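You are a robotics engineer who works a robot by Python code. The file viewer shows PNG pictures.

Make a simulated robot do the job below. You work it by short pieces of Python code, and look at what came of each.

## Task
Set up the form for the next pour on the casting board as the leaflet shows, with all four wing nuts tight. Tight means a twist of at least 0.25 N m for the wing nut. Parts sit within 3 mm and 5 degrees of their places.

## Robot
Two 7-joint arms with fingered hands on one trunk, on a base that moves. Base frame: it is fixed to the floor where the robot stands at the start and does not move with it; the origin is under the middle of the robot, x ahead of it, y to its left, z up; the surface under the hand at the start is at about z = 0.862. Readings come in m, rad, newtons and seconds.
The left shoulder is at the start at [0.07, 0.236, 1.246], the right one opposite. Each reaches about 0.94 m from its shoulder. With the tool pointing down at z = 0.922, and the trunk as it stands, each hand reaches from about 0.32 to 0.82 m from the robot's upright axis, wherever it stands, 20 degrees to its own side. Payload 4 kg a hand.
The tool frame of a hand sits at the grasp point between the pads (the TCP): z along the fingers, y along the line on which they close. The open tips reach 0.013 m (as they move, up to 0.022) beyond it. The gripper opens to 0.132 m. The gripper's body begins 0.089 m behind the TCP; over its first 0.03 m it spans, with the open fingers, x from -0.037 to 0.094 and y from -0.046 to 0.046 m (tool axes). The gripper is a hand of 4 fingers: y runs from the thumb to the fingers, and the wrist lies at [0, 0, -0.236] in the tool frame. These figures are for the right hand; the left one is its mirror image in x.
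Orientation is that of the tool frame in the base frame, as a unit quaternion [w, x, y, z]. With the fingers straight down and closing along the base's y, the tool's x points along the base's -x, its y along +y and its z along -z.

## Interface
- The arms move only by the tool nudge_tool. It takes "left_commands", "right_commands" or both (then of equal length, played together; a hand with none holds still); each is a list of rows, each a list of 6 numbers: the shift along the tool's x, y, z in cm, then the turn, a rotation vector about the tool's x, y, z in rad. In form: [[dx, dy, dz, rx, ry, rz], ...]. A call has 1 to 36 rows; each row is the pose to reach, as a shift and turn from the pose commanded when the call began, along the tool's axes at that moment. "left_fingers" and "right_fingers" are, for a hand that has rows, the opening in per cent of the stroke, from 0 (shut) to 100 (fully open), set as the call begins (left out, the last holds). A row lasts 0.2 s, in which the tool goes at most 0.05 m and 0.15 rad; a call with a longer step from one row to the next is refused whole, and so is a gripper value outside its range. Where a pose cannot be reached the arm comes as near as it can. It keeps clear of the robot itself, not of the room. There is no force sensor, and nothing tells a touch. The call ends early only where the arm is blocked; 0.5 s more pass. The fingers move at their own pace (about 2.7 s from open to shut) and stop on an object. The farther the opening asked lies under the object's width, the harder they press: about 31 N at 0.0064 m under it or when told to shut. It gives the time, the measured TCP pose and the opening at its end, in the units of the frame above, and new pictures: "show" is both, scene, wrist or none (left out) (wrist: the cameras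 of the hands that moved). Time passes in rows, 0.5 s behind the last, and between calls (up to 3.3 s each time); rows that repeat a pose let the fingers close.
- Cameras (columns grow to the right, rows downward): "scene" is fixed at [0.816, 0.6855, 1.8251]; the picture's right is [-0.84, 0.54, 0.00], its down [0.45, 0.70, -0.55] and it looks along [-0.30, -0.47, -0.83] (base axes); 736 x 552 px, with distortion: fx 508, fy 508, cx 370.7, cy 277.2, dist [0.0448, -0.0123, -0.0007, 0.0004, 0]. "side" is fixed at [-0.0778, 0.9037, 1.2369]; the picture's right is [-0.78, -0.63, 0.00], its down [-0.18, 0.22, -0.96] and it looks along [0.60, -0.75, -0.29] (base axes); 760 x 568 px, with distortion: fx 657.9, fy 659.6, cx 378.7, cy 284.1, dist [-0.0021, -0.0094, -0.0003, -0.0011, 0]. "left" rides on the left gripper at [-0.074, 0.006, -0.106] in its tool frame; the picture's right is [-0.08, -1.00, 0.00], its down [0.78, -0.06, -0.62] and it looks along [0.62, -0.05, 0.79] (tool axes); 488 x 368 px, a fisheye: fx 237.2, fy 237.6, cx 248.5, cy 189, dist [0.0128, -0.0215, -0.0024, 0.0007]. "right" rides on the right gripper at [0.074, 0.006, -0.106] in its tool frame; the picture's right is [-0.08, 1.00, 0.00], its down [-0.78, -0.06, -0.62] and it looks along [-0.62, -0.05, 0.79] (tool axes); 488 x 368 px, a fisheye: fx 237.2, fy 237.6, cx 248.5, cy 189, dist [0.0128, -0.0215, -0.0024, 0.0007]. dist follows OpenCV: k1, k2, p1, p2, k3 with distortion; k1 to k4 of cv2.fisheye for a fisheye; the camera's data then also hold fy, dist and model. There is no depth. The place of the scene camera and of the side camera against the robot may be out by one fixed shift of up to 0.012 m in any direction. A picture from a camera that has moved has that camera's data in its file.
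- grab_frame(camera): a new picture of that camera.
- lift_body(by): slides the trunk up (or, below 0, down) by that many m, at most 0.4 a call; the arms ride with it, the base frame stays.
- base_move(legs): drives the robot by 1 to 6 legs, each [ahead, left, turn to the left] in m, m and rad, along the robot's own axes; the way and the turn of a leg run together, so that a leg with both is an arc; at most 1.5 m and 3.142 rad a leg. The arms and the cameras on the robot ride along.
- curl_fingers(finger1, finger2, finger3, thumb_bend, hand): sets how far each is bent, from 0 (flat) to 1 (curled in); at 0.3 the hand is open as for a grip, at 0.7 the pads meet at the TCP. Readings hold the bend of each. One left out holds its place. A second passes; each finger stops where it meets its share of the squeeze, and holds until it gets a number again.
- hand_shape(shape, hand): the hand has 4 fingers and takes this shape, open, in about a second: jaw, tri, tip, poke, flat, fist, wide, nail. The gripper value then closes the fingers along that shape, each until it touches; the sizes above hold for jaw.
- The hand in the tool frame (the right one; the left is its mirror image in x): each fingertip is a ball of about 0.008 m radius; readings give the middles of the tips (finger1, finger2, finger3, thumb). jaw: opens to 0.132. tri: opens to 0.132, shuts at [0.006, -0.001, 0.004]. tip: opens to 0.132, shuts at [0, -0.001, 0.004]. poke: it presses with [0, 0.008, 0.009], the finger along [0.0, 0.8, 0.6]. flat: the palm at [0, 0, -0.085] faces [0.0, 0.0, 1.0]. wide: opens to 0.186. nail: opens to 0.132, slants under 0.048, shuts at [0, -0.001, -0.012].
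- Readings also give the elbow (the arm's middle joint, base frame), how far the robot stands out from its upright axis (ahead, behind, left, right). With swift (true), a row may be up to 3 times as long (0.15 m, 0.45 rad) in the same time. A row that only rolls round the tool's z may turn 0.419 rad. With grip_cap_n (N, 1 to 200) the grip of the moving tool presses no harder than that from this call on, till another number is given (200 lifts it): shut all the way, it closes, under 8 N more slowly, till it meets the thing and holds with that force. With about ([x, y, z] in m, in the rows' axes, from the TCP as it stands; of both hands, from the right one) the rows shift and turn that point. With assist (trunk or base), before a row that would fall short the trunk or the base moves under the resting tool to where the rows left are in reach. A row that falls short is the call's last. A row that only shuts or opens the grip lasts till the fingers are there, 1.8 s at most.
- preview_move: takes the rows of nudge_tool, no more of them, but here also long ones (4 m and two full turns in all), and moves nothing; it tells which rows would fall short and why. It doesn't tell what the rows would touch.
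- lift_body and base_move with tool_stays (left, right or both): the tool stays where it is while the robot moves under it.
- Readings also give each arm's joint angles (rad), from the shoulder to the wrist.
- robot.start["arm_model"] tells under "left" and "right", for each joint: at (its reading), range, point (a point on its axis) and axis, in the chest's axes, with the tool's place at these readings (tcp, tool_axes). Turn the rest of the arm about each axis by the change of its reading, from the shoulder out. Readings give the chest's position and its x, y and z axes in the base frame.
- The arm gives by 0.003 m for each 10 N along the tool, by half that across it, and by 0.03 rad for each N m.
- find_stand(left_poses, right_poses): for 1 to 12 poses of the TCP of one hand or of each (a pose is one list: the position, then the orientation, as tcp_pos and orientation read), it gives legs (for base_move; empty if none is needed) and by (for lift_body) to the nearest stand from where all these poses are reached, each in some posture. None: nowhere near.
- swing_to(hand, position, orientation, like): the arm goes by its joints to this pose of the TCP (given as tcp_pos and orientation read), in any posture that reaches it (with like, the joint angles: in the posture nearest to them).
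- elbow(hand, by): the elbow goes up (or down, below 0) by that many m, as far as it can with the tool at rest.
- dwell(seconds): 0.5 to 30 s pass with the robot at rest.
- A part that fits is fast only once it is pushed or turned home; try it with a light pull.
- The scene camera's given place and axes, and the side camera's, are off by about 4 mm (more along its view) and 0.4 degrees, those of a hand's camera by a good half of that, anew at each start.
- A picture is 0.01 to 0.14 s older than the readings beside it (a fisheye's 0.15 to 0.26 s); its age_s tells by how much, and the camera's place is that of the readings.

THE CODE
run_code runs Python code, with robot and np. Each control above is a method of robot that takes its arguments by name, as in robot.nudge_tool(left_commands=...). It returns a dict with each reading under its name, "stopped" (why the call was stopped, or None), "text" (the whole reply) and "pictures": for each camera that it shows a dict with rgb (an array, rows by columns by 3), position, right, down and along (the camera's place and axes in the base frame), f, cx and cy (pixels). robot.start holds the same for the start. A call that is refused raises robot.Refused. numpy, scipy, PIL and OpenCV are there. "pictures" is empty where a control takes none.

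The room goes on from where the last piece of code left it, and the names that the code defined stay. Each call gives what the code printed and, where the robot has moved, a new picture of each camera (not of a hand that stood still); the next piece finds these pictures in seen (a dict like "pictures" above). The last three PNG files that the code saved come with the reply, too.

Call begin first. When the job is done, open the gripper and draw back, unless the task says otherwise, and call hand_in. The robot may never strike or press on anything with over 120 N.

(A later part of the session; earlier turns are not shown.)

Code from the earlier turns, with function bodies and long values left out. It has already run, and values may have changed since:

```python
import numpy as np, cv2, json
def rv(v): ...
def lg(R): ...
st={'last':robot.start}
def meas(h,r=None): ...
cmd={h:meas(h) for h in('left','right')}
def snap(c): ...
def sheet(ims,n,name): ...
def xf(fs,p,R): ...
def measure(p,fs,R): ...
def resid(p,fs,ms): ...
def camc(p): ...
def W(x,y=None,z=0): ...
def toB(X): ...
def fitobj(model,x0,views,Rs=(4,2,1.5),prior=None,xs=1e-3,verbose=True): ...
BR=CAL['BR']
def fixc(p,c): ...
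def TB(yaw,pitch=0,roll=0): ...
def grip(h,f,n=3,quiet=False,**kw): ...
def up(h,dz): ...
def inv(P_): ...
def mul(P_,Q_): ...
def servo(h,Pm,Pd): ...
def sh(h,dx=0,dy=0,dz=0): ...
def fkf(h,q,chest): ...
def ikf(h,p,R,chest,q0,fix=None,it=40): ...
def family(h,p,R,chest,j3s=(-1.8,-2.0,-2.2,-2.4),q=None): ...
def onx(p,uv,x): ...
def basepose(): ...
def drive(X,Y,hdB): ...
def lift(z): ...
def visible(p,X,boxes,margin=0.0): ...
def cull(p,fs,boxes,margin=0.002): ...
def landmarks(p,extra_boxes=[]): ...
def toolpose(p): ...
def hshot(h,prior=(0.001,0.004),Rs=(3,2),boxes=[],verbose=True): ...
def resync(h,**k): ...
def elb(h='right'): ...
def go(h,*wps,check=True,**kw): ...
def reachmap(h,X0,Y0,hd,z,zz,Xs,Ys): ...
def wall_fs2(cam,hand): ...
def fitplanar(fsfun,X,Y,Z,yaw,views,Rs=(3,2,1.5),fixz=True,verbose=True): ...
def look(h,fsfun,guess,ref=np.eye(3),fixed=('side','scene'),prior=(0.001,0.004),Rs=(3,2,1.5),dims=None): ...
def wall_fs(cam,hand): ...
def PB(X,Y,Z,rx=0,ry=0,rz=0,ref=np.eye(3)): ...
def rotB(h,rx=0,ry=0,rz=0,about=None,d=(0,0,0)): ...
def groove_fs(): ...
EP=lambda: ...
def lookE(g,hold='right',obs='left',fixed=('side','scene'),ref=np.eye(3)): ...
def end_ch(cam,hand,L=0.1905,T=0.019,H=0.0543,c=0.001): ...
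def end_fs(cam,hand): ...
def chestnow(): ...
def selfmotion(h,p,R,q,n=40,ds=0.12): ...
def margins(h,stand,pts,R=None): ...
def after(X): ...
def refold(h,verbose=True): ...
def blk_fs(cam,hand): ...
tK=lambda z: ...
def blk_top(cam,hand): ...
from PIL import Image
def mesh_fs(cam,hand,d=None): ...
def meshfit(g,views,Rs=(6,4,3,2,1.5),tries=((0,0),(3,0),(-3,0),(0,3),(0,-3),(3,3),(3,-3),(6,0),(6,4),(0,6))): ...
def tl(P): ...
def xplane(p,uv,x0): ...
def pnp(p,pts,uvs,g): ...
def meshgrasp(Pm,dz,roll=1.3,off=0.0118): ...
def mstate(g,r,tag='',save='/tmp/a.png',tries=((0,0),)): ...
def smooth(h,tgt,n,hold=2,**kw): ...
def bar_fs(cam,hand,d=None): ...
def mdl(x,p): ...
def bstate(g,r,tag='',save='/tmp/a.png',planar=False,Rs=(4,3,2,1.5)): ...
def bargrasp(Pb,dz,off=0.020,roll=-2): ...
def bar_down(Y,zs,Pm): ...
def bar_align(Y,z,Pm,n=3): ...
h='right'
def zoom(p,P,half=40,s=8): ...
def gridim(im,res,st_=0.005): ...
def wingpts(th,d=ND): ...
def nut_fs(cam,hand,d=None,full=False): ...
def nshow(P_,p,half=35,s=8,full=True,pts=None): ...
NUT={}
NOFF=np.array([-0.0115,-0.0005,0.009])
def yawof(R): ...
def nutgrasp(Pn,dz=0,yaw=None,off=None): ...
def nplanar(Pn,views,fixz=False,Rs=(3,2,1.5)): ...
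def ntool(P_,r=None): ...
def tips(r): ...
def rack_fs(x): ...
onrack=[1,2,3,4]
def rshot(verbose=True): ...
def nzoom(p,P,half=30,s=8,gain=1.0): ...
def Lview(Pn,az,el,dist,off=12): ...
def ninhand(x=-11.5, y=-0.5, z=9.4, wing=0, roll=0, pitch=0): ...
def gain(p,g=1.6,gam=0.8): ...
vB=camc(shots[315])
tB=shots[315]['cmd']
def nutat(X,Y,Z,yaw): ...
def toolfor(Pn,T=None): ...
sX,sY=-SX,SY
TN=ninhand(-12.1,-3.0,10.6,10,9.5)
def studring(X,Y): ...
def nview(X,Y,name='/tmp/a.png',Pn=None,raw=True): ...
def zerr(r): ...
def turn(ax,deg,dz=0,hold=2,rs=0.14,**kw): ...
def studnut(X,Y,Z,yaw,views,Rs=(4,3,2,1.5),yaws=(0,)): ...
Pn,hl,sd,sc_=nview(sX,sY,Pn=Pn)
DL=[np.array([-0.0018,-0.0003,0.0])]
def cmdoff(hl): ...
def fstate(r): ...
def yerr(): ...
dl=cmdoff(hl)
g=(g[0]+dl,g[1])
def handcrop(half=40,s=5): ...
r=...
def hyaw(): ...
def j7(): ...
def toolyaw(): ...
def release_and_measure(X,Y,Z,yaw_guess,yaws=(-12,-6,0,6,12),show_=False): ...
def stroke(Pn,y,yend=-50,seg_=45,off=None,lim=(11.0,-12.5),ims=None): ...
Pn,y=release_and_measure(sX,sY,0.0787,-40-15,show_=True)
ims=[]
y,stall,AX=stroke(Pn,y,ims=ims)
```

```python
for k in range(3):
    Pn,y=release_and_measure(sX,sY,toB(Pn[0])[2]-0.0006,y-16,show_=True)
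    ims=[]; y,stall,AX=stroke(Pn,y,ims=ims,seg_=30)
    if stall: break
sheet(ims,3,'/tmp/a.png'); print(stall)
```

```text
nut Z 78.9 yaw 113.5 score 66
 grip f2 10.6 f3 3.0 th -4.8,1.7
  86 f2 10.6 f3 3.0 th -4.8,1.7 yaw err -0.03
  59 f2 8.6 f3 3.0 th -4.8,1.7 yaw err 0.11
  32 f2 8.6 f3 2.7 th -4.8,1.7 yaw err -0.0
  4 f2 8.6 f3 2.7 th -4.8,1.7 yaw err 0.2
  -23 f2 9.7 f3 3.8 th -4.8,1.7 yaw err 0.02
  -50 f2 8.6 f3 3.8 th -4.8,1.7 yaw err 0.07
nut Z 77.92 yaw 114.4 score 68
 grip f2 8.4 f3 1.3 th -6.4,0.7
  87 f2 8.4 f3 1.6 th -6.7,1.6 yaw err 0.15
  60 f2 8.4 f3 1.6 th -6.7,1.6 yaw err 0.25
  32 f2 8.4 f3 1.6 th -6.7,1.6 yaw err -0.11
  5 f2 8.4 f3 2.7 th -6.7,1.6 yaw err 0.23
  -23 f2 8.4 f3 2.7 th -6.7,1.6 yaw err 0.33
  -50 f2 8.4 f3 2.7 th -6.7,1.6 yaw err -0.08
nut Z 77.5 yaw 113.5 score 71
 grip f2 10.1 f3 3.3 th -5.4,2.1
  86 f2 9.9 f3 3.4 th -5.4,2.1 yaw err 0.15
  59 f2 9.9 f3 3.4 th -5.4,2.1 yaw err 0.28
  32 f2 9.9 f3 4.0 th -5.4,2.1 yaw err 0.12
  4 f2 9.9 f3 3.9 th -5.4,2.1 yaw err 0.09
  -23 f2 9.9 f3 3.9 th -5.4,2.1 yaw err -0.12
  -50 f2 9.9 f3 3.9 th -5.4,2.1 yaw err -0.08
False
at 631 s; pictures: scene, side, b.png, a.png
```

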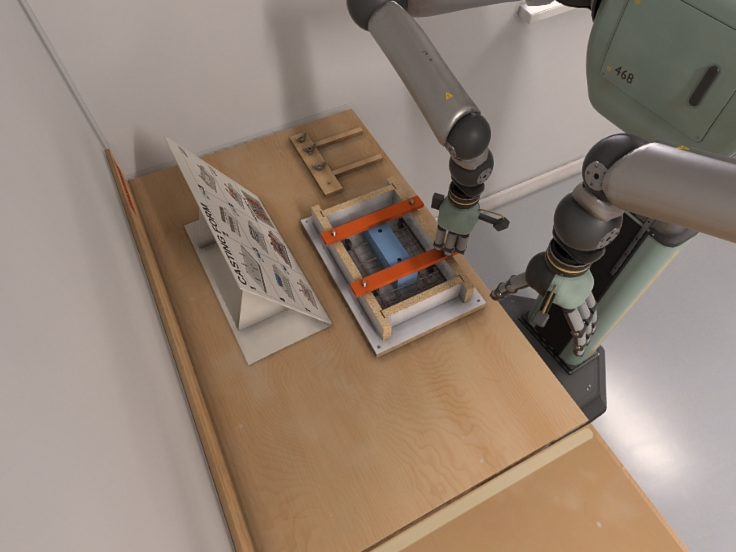

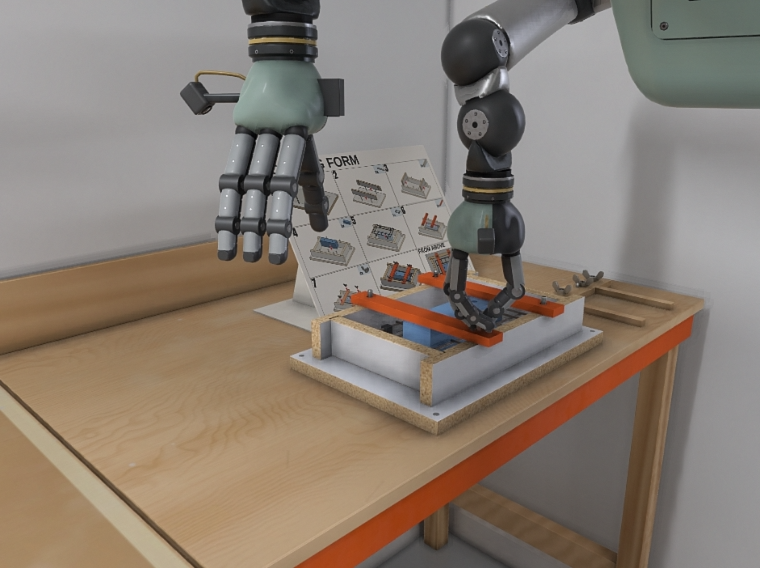

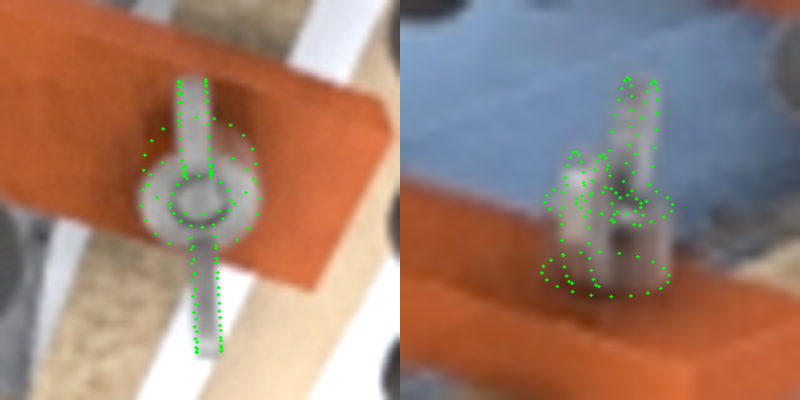

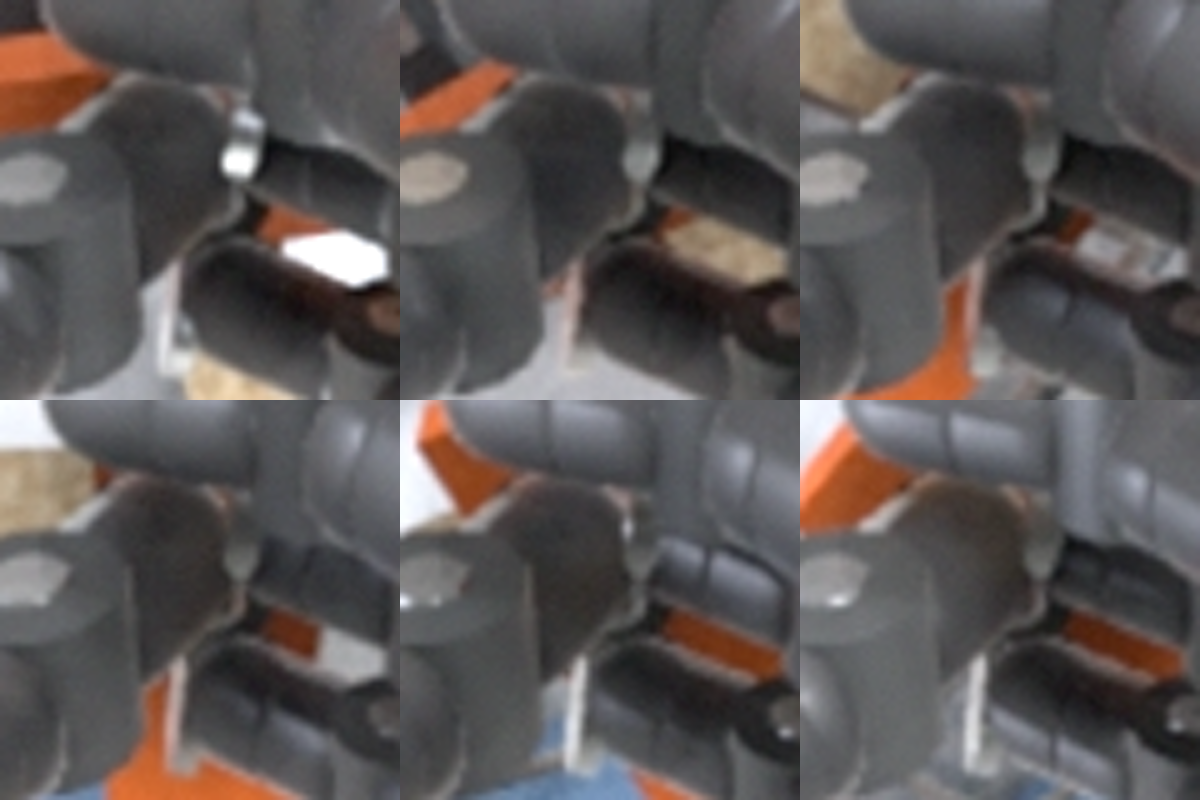

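```python
def vis_yerr():
    hl=hshot(h,verbose=False); tp=toolpose(hl)
    return np.degrees(lg(tp[1]@cmd[h][1].T))[2], np.round(1000*cmd[h][1].T@(tp[0]-cmd[h][0]+np.mean(DL[-6:],0)),1)
def stroke(Pn,y,yend=-50,seg_=45,off=None,lim=(8.0,-9.8),ims=None,vis=False,grab=True):
    dl=np.mean(DL[-6:],0); AX=Pn[0]+dl
    if grab:
        g=nutgrasp(Pn,0.0005,yaw=y,off=off); g=(g[0]+dl,g[1])
        go(h,g,f=18,step=0.011,hold=1,quiet=True); r=grip(h,0,n=4,quiet=True); print(' grip',fstate(r))
    n=int(np.ceil((y-yend)/seg_)); d=(y-yend)/n
    for i in range(n):
        r=turn(AX,-d,-d/360*1.25,quiet=True,hold=2 if vis else 1); y-=d; t=1000*np.array(r[h+'_fingertips'])
        s=''
        if vis: a,b=vis_yerr(); s=f'vis {a:.2f} {b}'
        print(' ',round(y),fstate(r),'yaw err',round(yerr(),2),s)
        if ims is not None: ims.append(handcrop())
        if t[2,1]>lim[0] or t[3,1]<lim[1]: return y,True,AX
    return y,False,AX
Pn,y=release_and_measure(sX,sY,toB(Pn[0])[2]-0.0006,y-16,show_=True)
ims=[]; y,stall,AX=stroke(Pn,y,ims=ims,seg_=15,vis=True)
sheet(ims[-8:],4,'/tmp/a.png'); print(stall)
```

```text
nut Z 77.29 yaw 114.1 score 64
 grip f2 9.0 f3 2.7 th -7.4,1.5
  99 f2 9.0 f3 2.7 th -7.4,1.5 yaw err -0.09 vis 0.25 [0.  0.5 0.1]
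  84 f2 7.6 f3 2.7 th -7.4,1.5 yaw err -0.1 vis 0.25 [ 0.   0.2 -0.1]
  69 f2 7.6 f3 2.7 th -7.4,1.5 yaw err 0.02 vis -0.02 [-0.1  0.7  0.1]
  54 f2 8.6 f3 2.7 th -7.4,1.5 yaw err -0.05 vis 0.30 [0.3 0.3 1.5]
  40 f2 8.6 f3 3.3 th -7.4,1.5 yaw err 0.18 vis 0.26 [ 0.1 -0.4  1.1]
  25 f2 8.6 f3 4.3 th -7.4,1.5 yaw err 0.13 vis 0.14 [-0.4  0.1  0.1]
  10 f2 8.1 f3 4.3 th -7.4,1.5 yaw err 0.29 vis 0.40 [-0.4  0.2  0.3]
  -5 f2 8.1 f3 4.3 th -7.4,1.5 yaw err -0.05 vis 0.03 [-0.3  0.2  0.4]
  -20 f2 8.1 f3 4.3 th -7.4,1.5 yaw err -0.1 vis 0.21 [-0.2 -0.   0.4]
  -35 f2 8.1 f3 4.3 th -7.4,1.5 yaw err 0.09 vis 0.11 [-0.2  0.2  0.8]
  -50 f2 8.1 f3 4.3 th -7.4,1.5 yaw err 0.07 vis 0.10 [-0.3  0.   0.7]
False
at 653 s; pictures: scene, side, b.png, a.png
```

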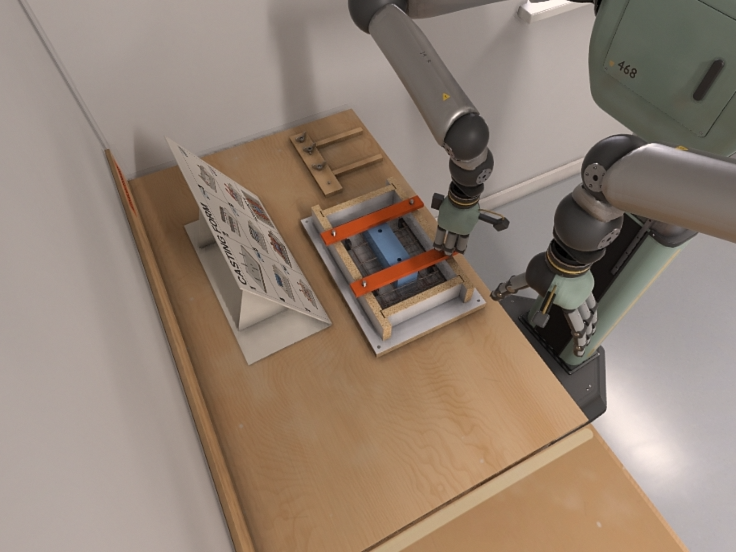

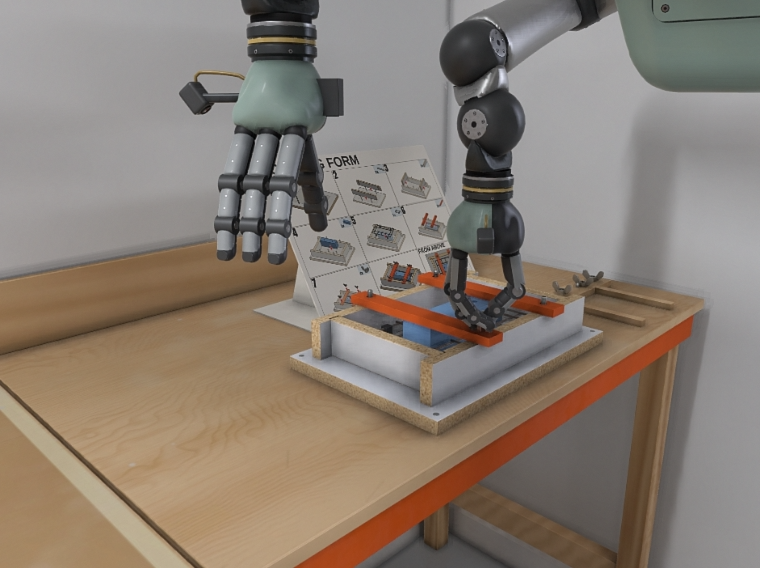

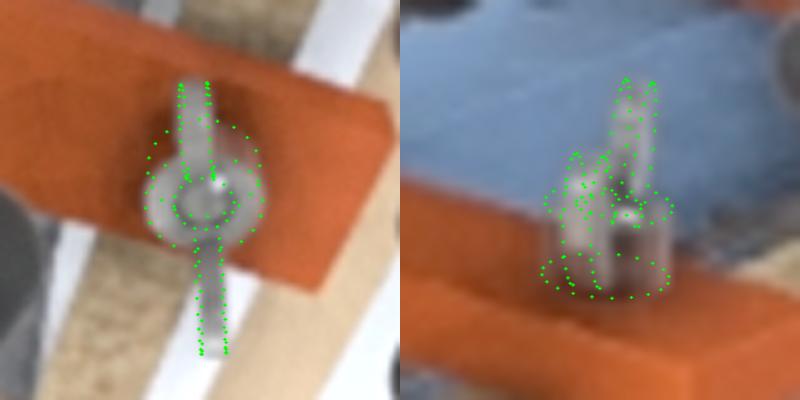

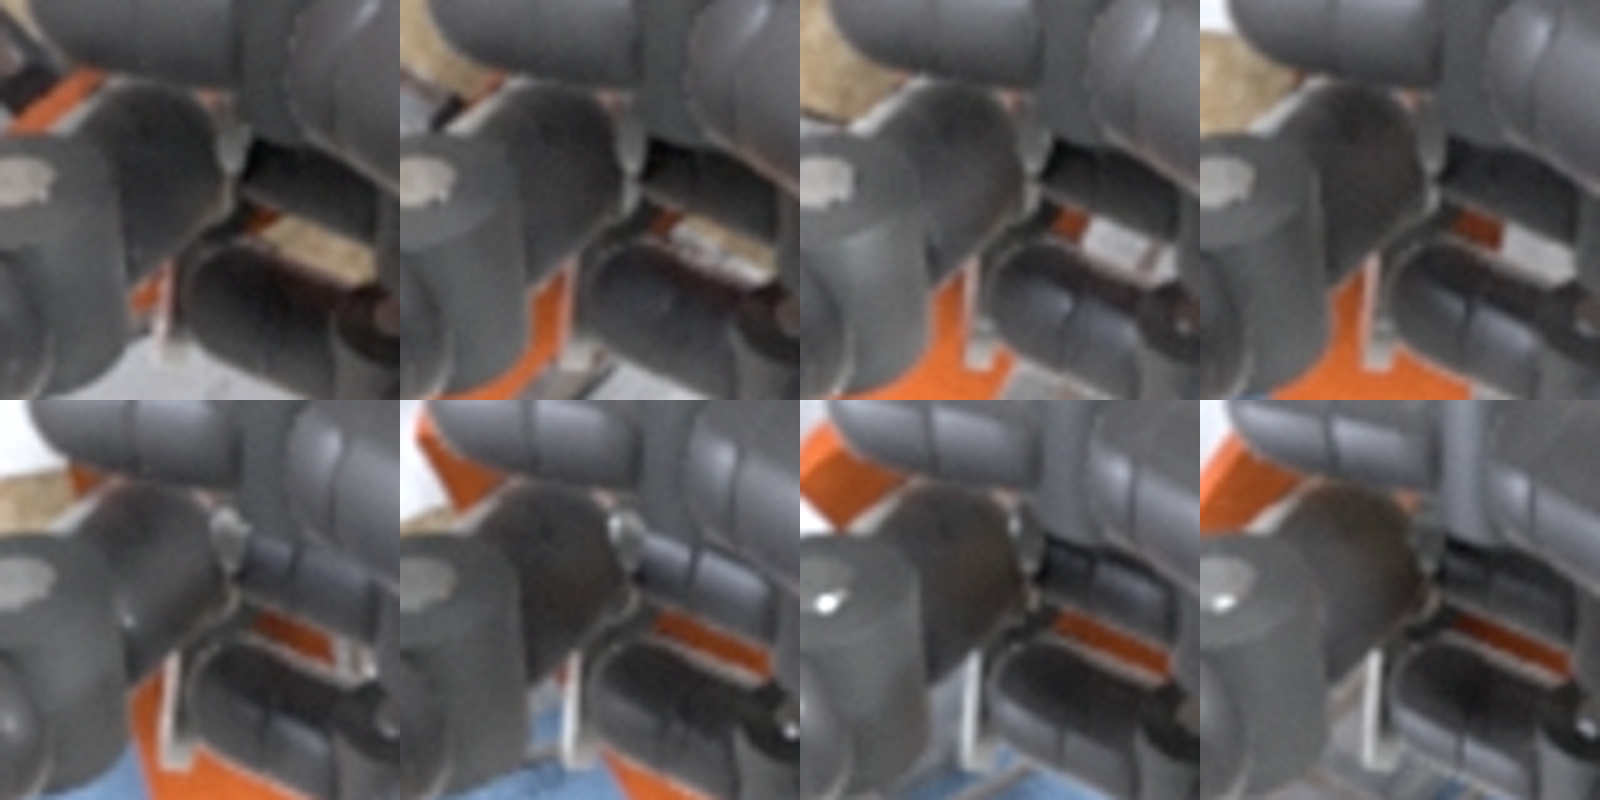

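```python
Pn,y=release_and_measure(sX,sY,toB(Pn[0])[2]-0.0006,y-14,show_=True)
ims=[]; y,stall,AX=stroke(Pn,y,ims=ims,seg_=15,vis=True)
sheet(ims[-8:],4,'/tmp/a.png'); print(stall)
```

```text
nut Z 76.22 yaw 117.1 score 62
 grip f2 8.0 f3 4.4 th -6.3,2.0
  103 f2 8.0 f3 4.4 th -6.3,2.0 yaw err 0.3 vis 0.33 [0.3 1.1 2.1]
  89 f2 8.0 f3 4.4 th -6.3,2.0 yaw err 0.04 vis 0.24 [0.8 0.5 1.1]
  75 f2 8.0 f3 5.1 th -6.3,2.0 yaw err 0.17 vis 0.31 [0.4 0.6 1.7]
  61 f2 8.0 f3 5.4 th -6.3,2.0 yaw err 0.26 vis 0.39 [0.6 0.6 2.5]
  47 f2 8.0 f3 5.4 th -6.9,2.7 yaw err 0.23 vis 0.59 [0.8 0.1 2.2]
  34 f2 8.0 f3 5.4 th -6.9,2.7 yaw err 0.19 vis 0.16 [ 0.6 -0.1  2. ]
  20 f2 8.0 f3 5.4 th -6.9,2.7 yaw err 0.35 vis 0.50 [0.2 0.3 1. ]
  6 f2 8.0 f3 5.4 th -6.9,2.7 yaw err 0.14 vis -0.05 [0.4 0.3 0.9]
  -8 f2 8.0 f3 5.4 th -6.9,2.7 yaw err 0.17 vis 0.54 [0.5 0.1 0.9]
  -22 f2 8.0 f3 5.6 th -6.9,2.7 yaw err 0.22 vis 0.59 [ 0.7 -0.5  0.8]
  -36 f2 6.3 f3 5.4 th -7.0,4.3 yaw err 0.36 vis 0.42 [ 0.4 -0.7  0.7]
  -50 f2 6.3 f3 6.0 th -8.2,4.3 yaw err 0.33 vis 0.70 [ 0.6 -1.   0.7]
False
at 675 s; pictures: scene, side, b.png, a.png
```

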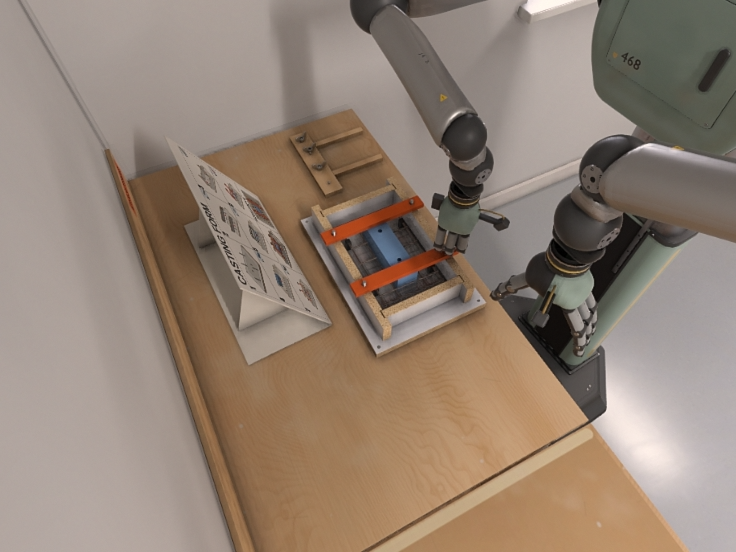

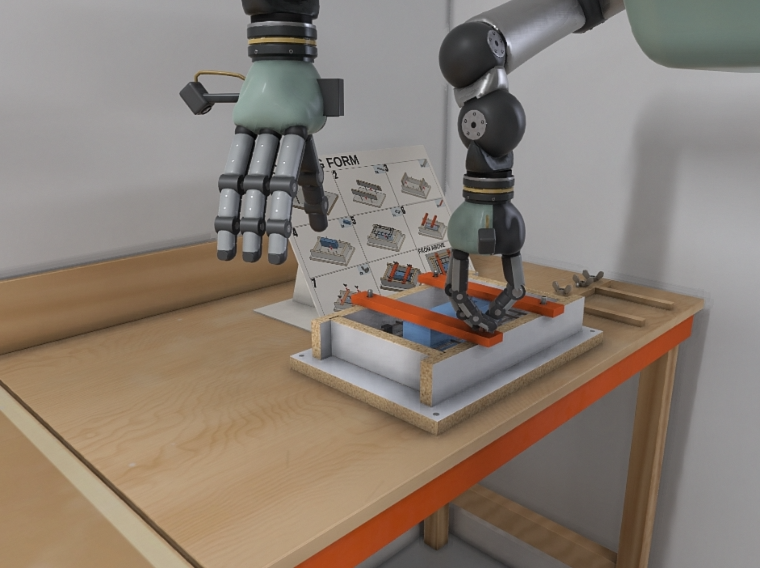

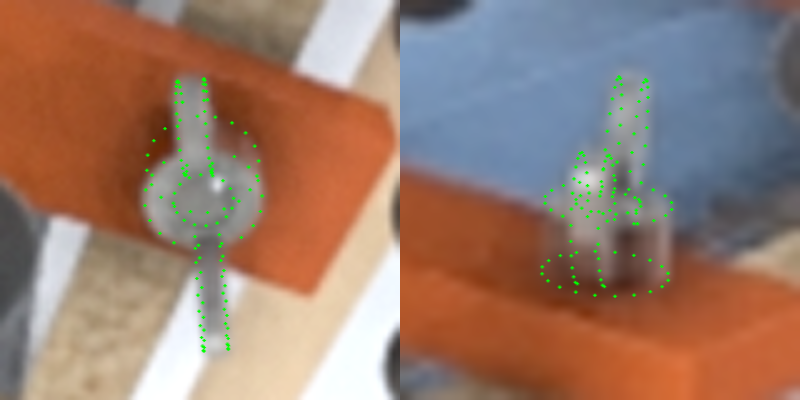

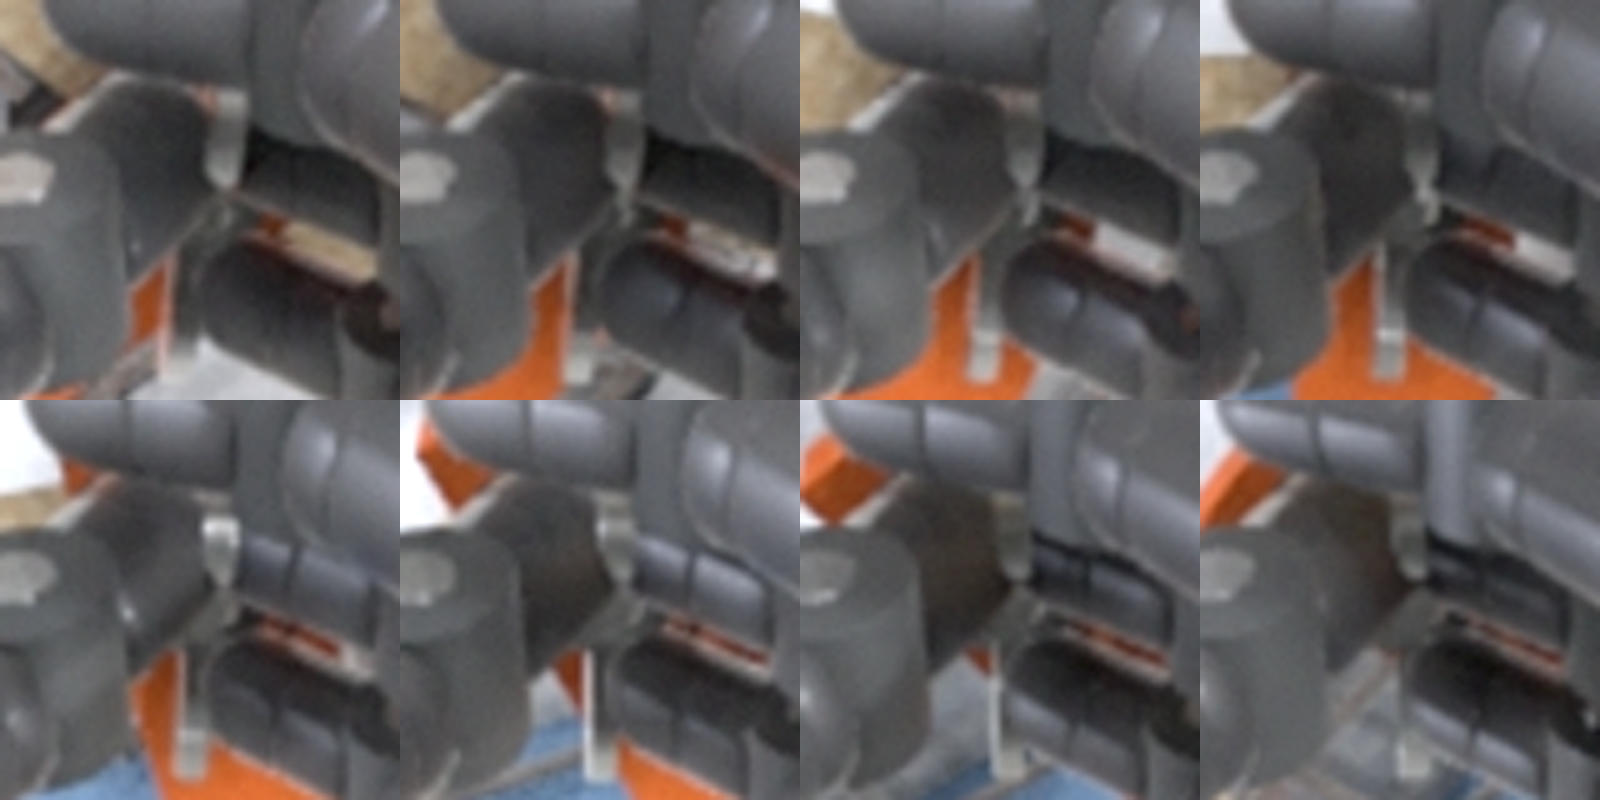

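```python
def springback():
    r=go(h,cmd[h],hold=3,quiet=True); q0=r['right_joint angles']; m0=meas(h)
    a=toolpose(hshot(h,prior=(0.003,0.02),verbose=False))
    r=grip(h,22,n=6,quiet=True,grip_cap_n=200); q1=r['right_joint angles']; m1=meas(h)
    b=toolpose(hshot(h,prior=(0.003,0.02),verbose=False))
    w=np.degrees(lg(a[1]@b[1].T)); d=1000*cmd[h][1].T@(a[0]-b[0])
    print('spring-back rot',np.round(w,2),'-> ~%.2f Nm'%(np.radians(w[2])/0.03),'shift(tool)',np.round(d,1),'j7',q0[6],q1[6],'read',np.round(np.degrees(lg(m0[1]@m1[1].T)),2))
springback()
Pn,y=release_and_measure(sX,sY,toB(Pn[0])[2]-0.0004,y-5,show_=True)
```

```text
spring-back rot [-0.01 -0.06  0.51] -> ~0.30 Nm shift(tool) [-0.1  0.6  1.2] j7 2.482 2.491 read [-0.16 -0.05  0.26]
nut Z 75.48 yaw 129.0 score 75
at 686 s; pictures: scene, right, side, b.png
```

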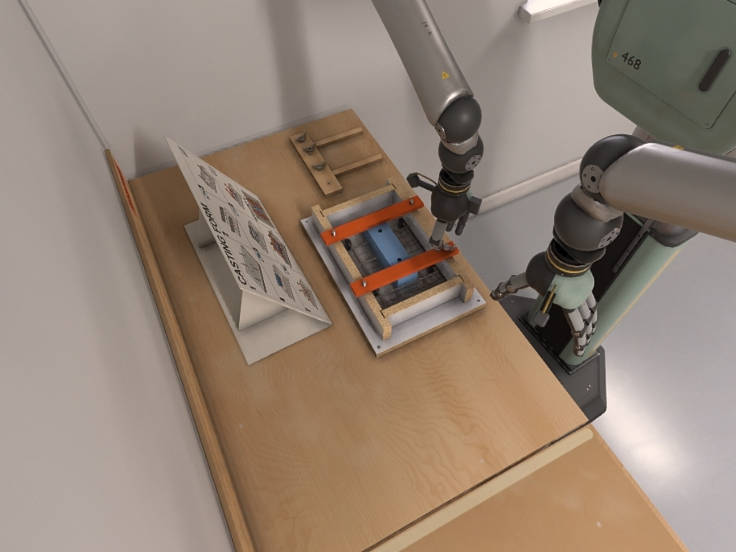

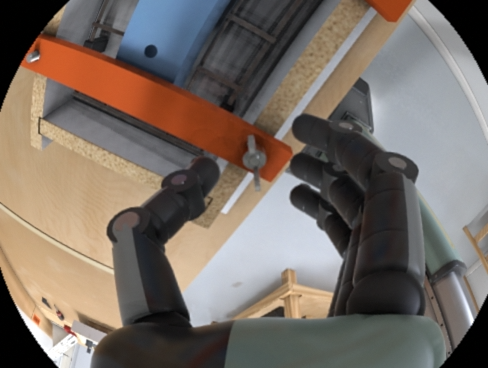

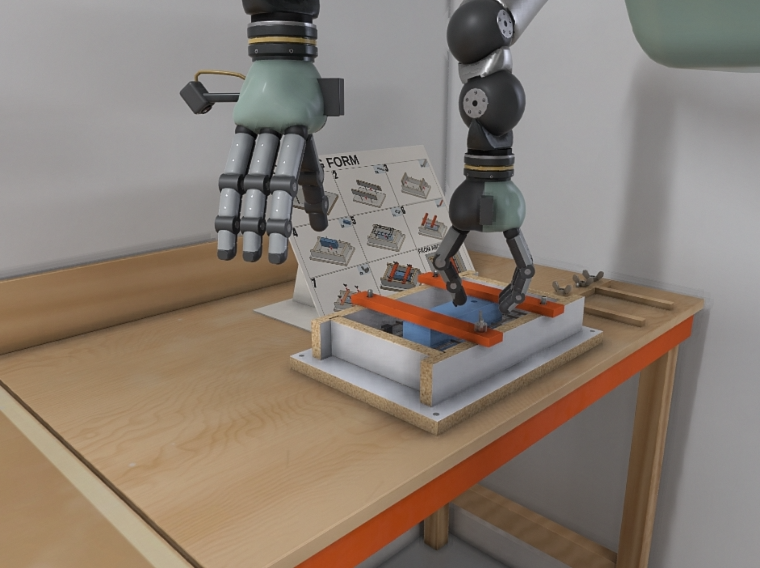

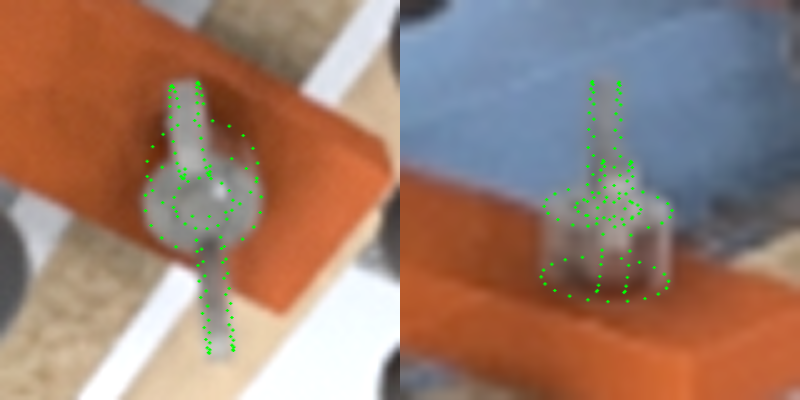

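```python
ims=[]; y,stall,AX=stroke(Pn,y,yend=y-60,ims=ims,seg_=10,vis=True,lim=(10.5,-12.0))
sheet(ims,3,'/tmp/a.png'); print(stall)
```

```text
grip f2 7.8 f3 6.8 th -7.4,2.9
  119 f2 7.8 f3 7.7 th -7.4,2.9 yaw err 0.74 vis 0.76 [ 0.3 -1.   0.7]
  109 f2 7.8 f3 7.1 th -7.4,2.9 yaw err 0.38 vis 0.60 [-0.6 -1.7 -0. ]
  99 f2 6.6 f3 7.8 th -8.5,2.6 yaw err 0.55 vis 0.83 [-0.9 -1.9  0. ]
  89 f2 7.1 f3 7.8 th -8.5,2.6 yaw err 0.66 vis 0.93 [-0.8 -2.  -0.3]
  79 f2 7.1 f3 7.8 th -8.5,2.6 yaw err 0.81 vis 0.97 [-1.  -2.3 -0.3]
  69 f2 7.1 f3 10.3 th -8.5,2.6 yaw err 1.08 vis 0.99 [-1.1 -2.1 -0.1]
False
at 694 s; pictures: scene, right, side, a.png
```

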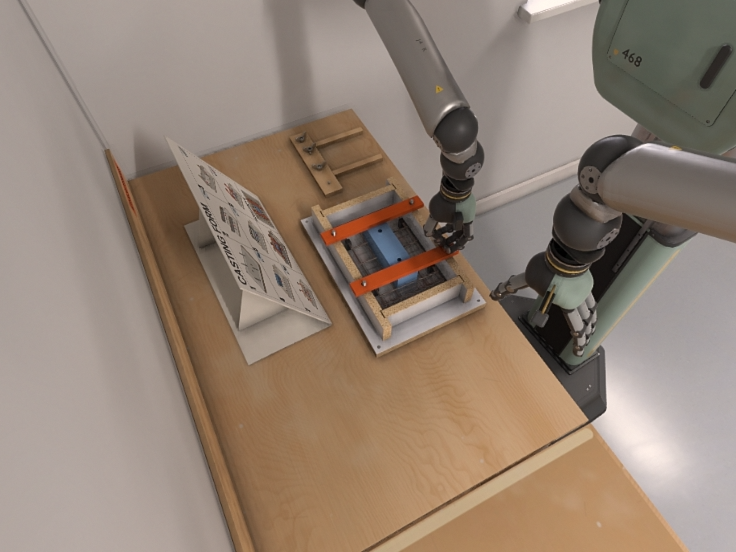

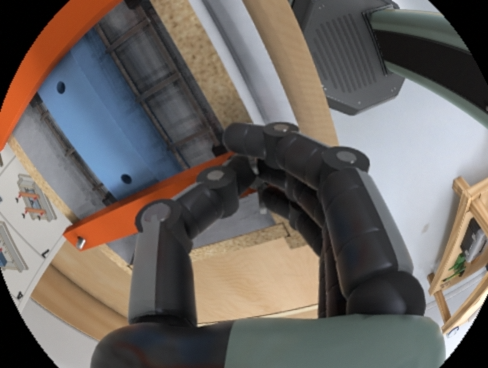

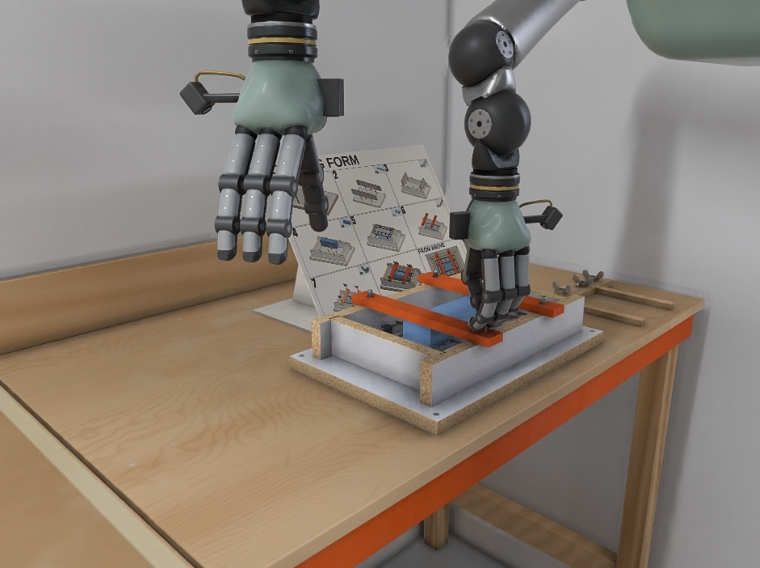

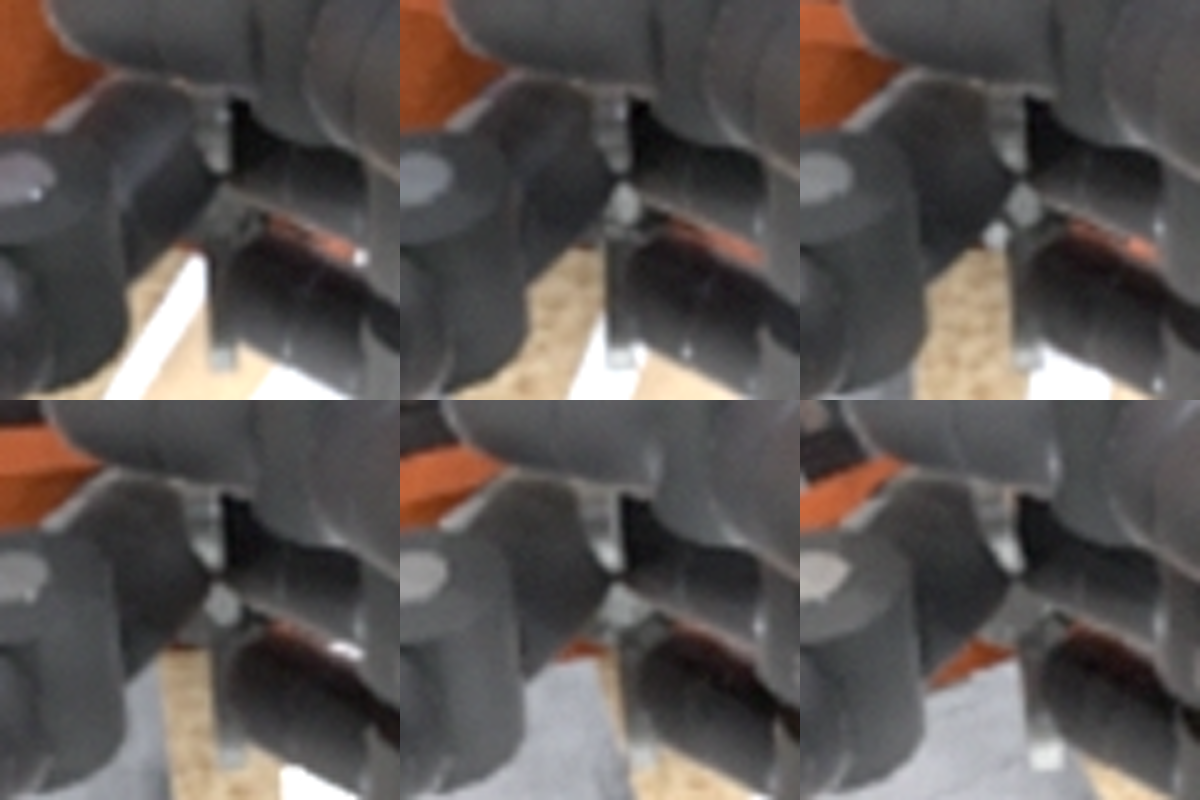

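```python
springback()
Pn,y=release_and_measure(sX,sY,toB(Pn[0])[2]-0.0002,y+8,show_=True)
NS={}; NS[(-1,1)]=(Pn,y); onrack.remove(1)
print(st['last']['chest position'])
```

```text
spring-back rot [-0.02  0.    0.73] -> ~0.42 Nm shift(tool) [-0.4 -2.   0.4] j7 0.367 0.382 read [ 0.   -0.    0.92]
nut Z 75.57 yaw 78.7 score 46
[-0.0338, 0.3663, 1.4352]
at 701 s; pictures: scene, right, side, b.png
```

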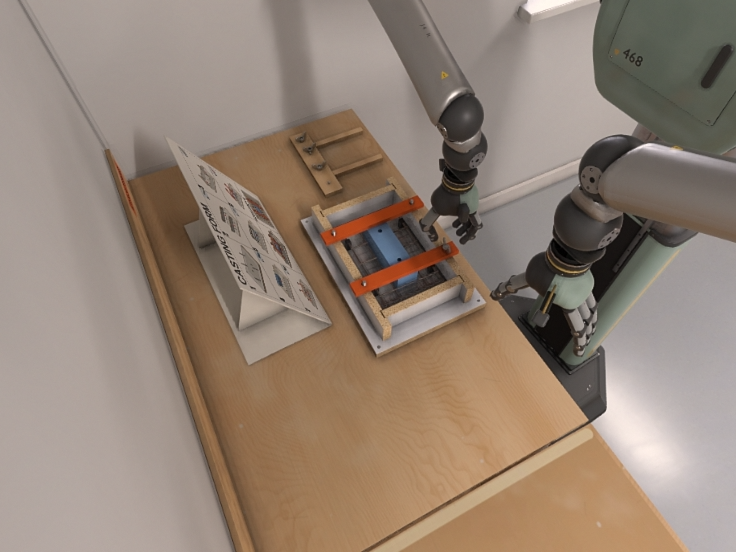

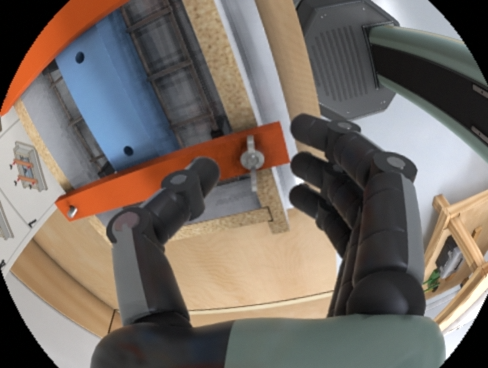

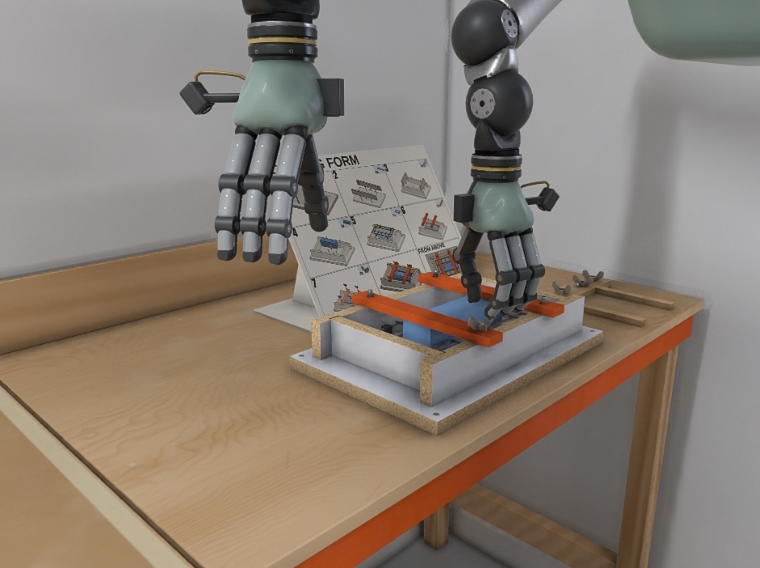

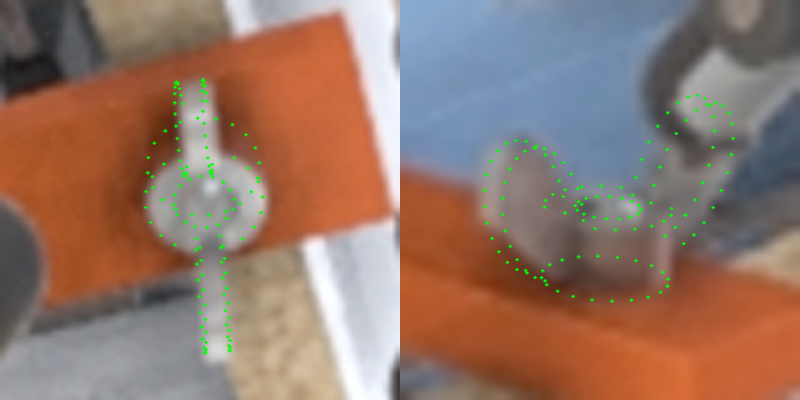

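```python
def approach_nut(k):
    Pn=NUT[k]; y0=toolyaw(); yn=yawof(Pn[1]); dl=np.array([-0.0005,0,0])
    c=toB(cmd[h][0]); g=nutgrasp(Pn,0.022)
    wps=[(W(c[0],c[1],0.15),TB(y0)),(W(0.0,-0.17,0.15),TB((y0+yn)/2)),(g[0]+[0,0,0.07],g[1])]
    go(h,*wps,f=16,step=0.035,rstep=0.14,quiet=True); elb()
    r=go(h,(g[0]+dl,g[1]),step=0.018,hold=3,quiet=True); elb()
    for z,stp in((0.022,0),(0.0,0.005)):
        if z==0:
            g=nutgrasp(P_,0.0); r=go(h,(g[0]+dl+[0,0,0.008],g[1]),(g[0]+dl,g[1]),step=stp,hold=3,quiet=True)
        hl=rshot(); P_=nplanar(Pn,[hl],fixz=True); tp=toolpose(hl); T=mul(inv(tp),P_); dl=cmd[h][0]-tp[0]
        print('nut in tool',np.round(1000*T[0],1),'yaw',round(yawof(P_[1]),1))
    e=T[0]-np.array([-0.0115,-0.0007,0.0094])
    if np.linalg.norm(e)>0.0007:
        r=go(h,(cmd[h][0]+cmd[h][1]@e*0.7,cmd[h][1]),hold=2,quiet=True)
        hl=rshot(); P_=nplanar(Pn,[hl],fixz=True); tp=toolpose(hl); T=mul(inv(tp),P_); print('nut in tool',np.round(1000*T[0],1))
    Image.fromarray(nshow(P_,hl,50,6,pts=np.array(r[h+'_fingertips'])@tp[1].T+tp[0])).save('/tmp/a.png')
    return T
T=approach_nut(2)
```

```text
elbow B [-0.2427 -0.3656  0.5596] gap 0.13
   elbow B [-0.2154 -0.3509  0.5317] gap 0.145
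464 (124, 0.2039147848306517) [ 0.9 -0.1 -1. ] [-0.24  0.02  0.21]
fit [(22, 0.08)]
nut in tool [-9.  -0.5 30.1] yaw -6.2
465 (103, 0.19627668987789818) [-0.2 -0.1 -0.9] [-0.05  0.2   0.48]
fit [(32, 0.32)]
nut in tool [-13.9  -1.    8.8] yaw -6.0
466 (109, 0.20726734914109152) [-0.1 -0.  -0.4] [-0.07  0.19  0.48]
fit [(30, 0.3)]
nut in tool [-12.7  -0.9   9.8]
at 709 s; pictures: scene, right, side, a.png
```

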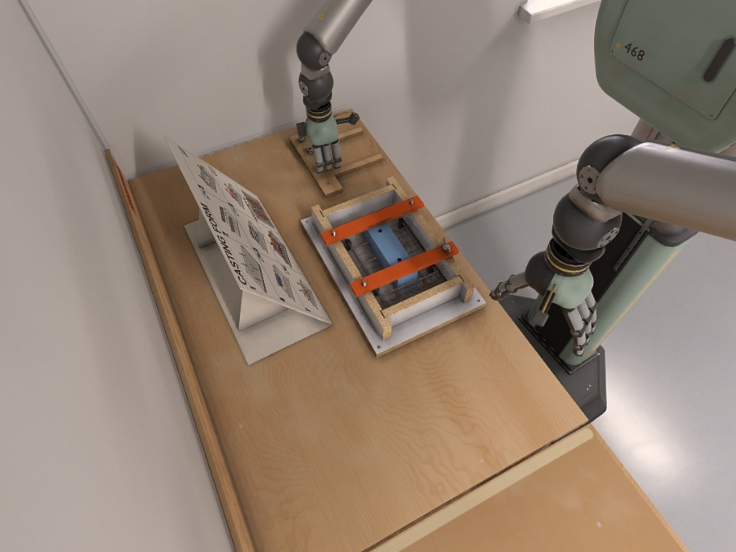

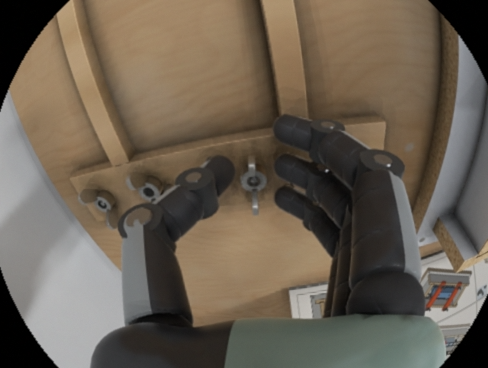

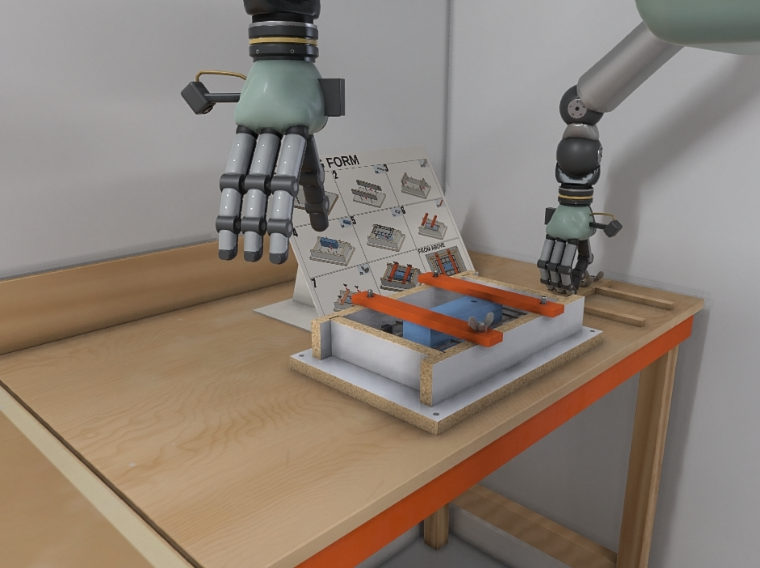

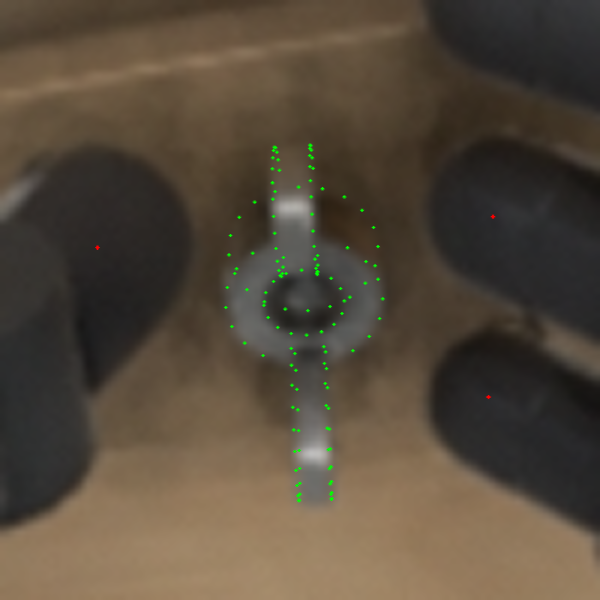

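```python
def trim_and_lift(T,k):
    for i in range(2):
        e=T[0]-np.array([-0.0115,-0.0007,0.0094])
        if np.linalg.norm(e)<0.0007: break
        r=go(h,(cmd[h][0]+cmd[h][1]@e*0.7,cmd[h][1]),hold=2,quiet=True)
        hl=rshot(False); P_=nplanar(NUT[k],[hl],fixz=True); T=mul(inv(toolpose(hl)),P_); print('nut in tool',np.round(1000*T[0],1))
    r=grip(h,0,n=10,grip_cap_n=6)
    r=go(h,up(h,0.014),step=0.003,quiet=True)
    r=go(h,up(h,0.04),step=0.01,hold=2); print(fstate(r))
    v=snap(h); hc=camc(v); P_=mul(cmd[h],TN)
    sheet([nshow(P_,gain(hc),40,6),zoom(gain(hc),P_[0],40,6)[0],zoom(gain(vB),mul(tB,TN)[0],40,6)[0]],3,'/tmp/a.png')
    return hc
hcN=trim_and_lift(T,2)
```

```text
fit [(25, 0.22)]
nut in tool [-11.3  -1.3   9.6]
w 0.0 [[0.0232, 0.0063, 0.004], [0.0009, 0.0092, 0.006], [-0.0233, 0.0047, 0.005], [0.0, -0.0084, 0.0038]] [0.71, 0.69, 0.71, 0.7]
t=715.6 right: p=[ 0.3874 -0.201   0.938 ] err_mm=[0.4 0.7 1.2] rot_err=[-0.13 -0.1   0.13] w=0.0 elbow=[0.1526, -0.1924, 1.4177] q=[1.456, 1.281, -2.073, 1.435, -0.955, 0.044, 0.372] chestz=1.4434
f2 9.2 f3 4.7 th -8.3,4.1
at 716 s; pictures: scene, right, side, a.png
```

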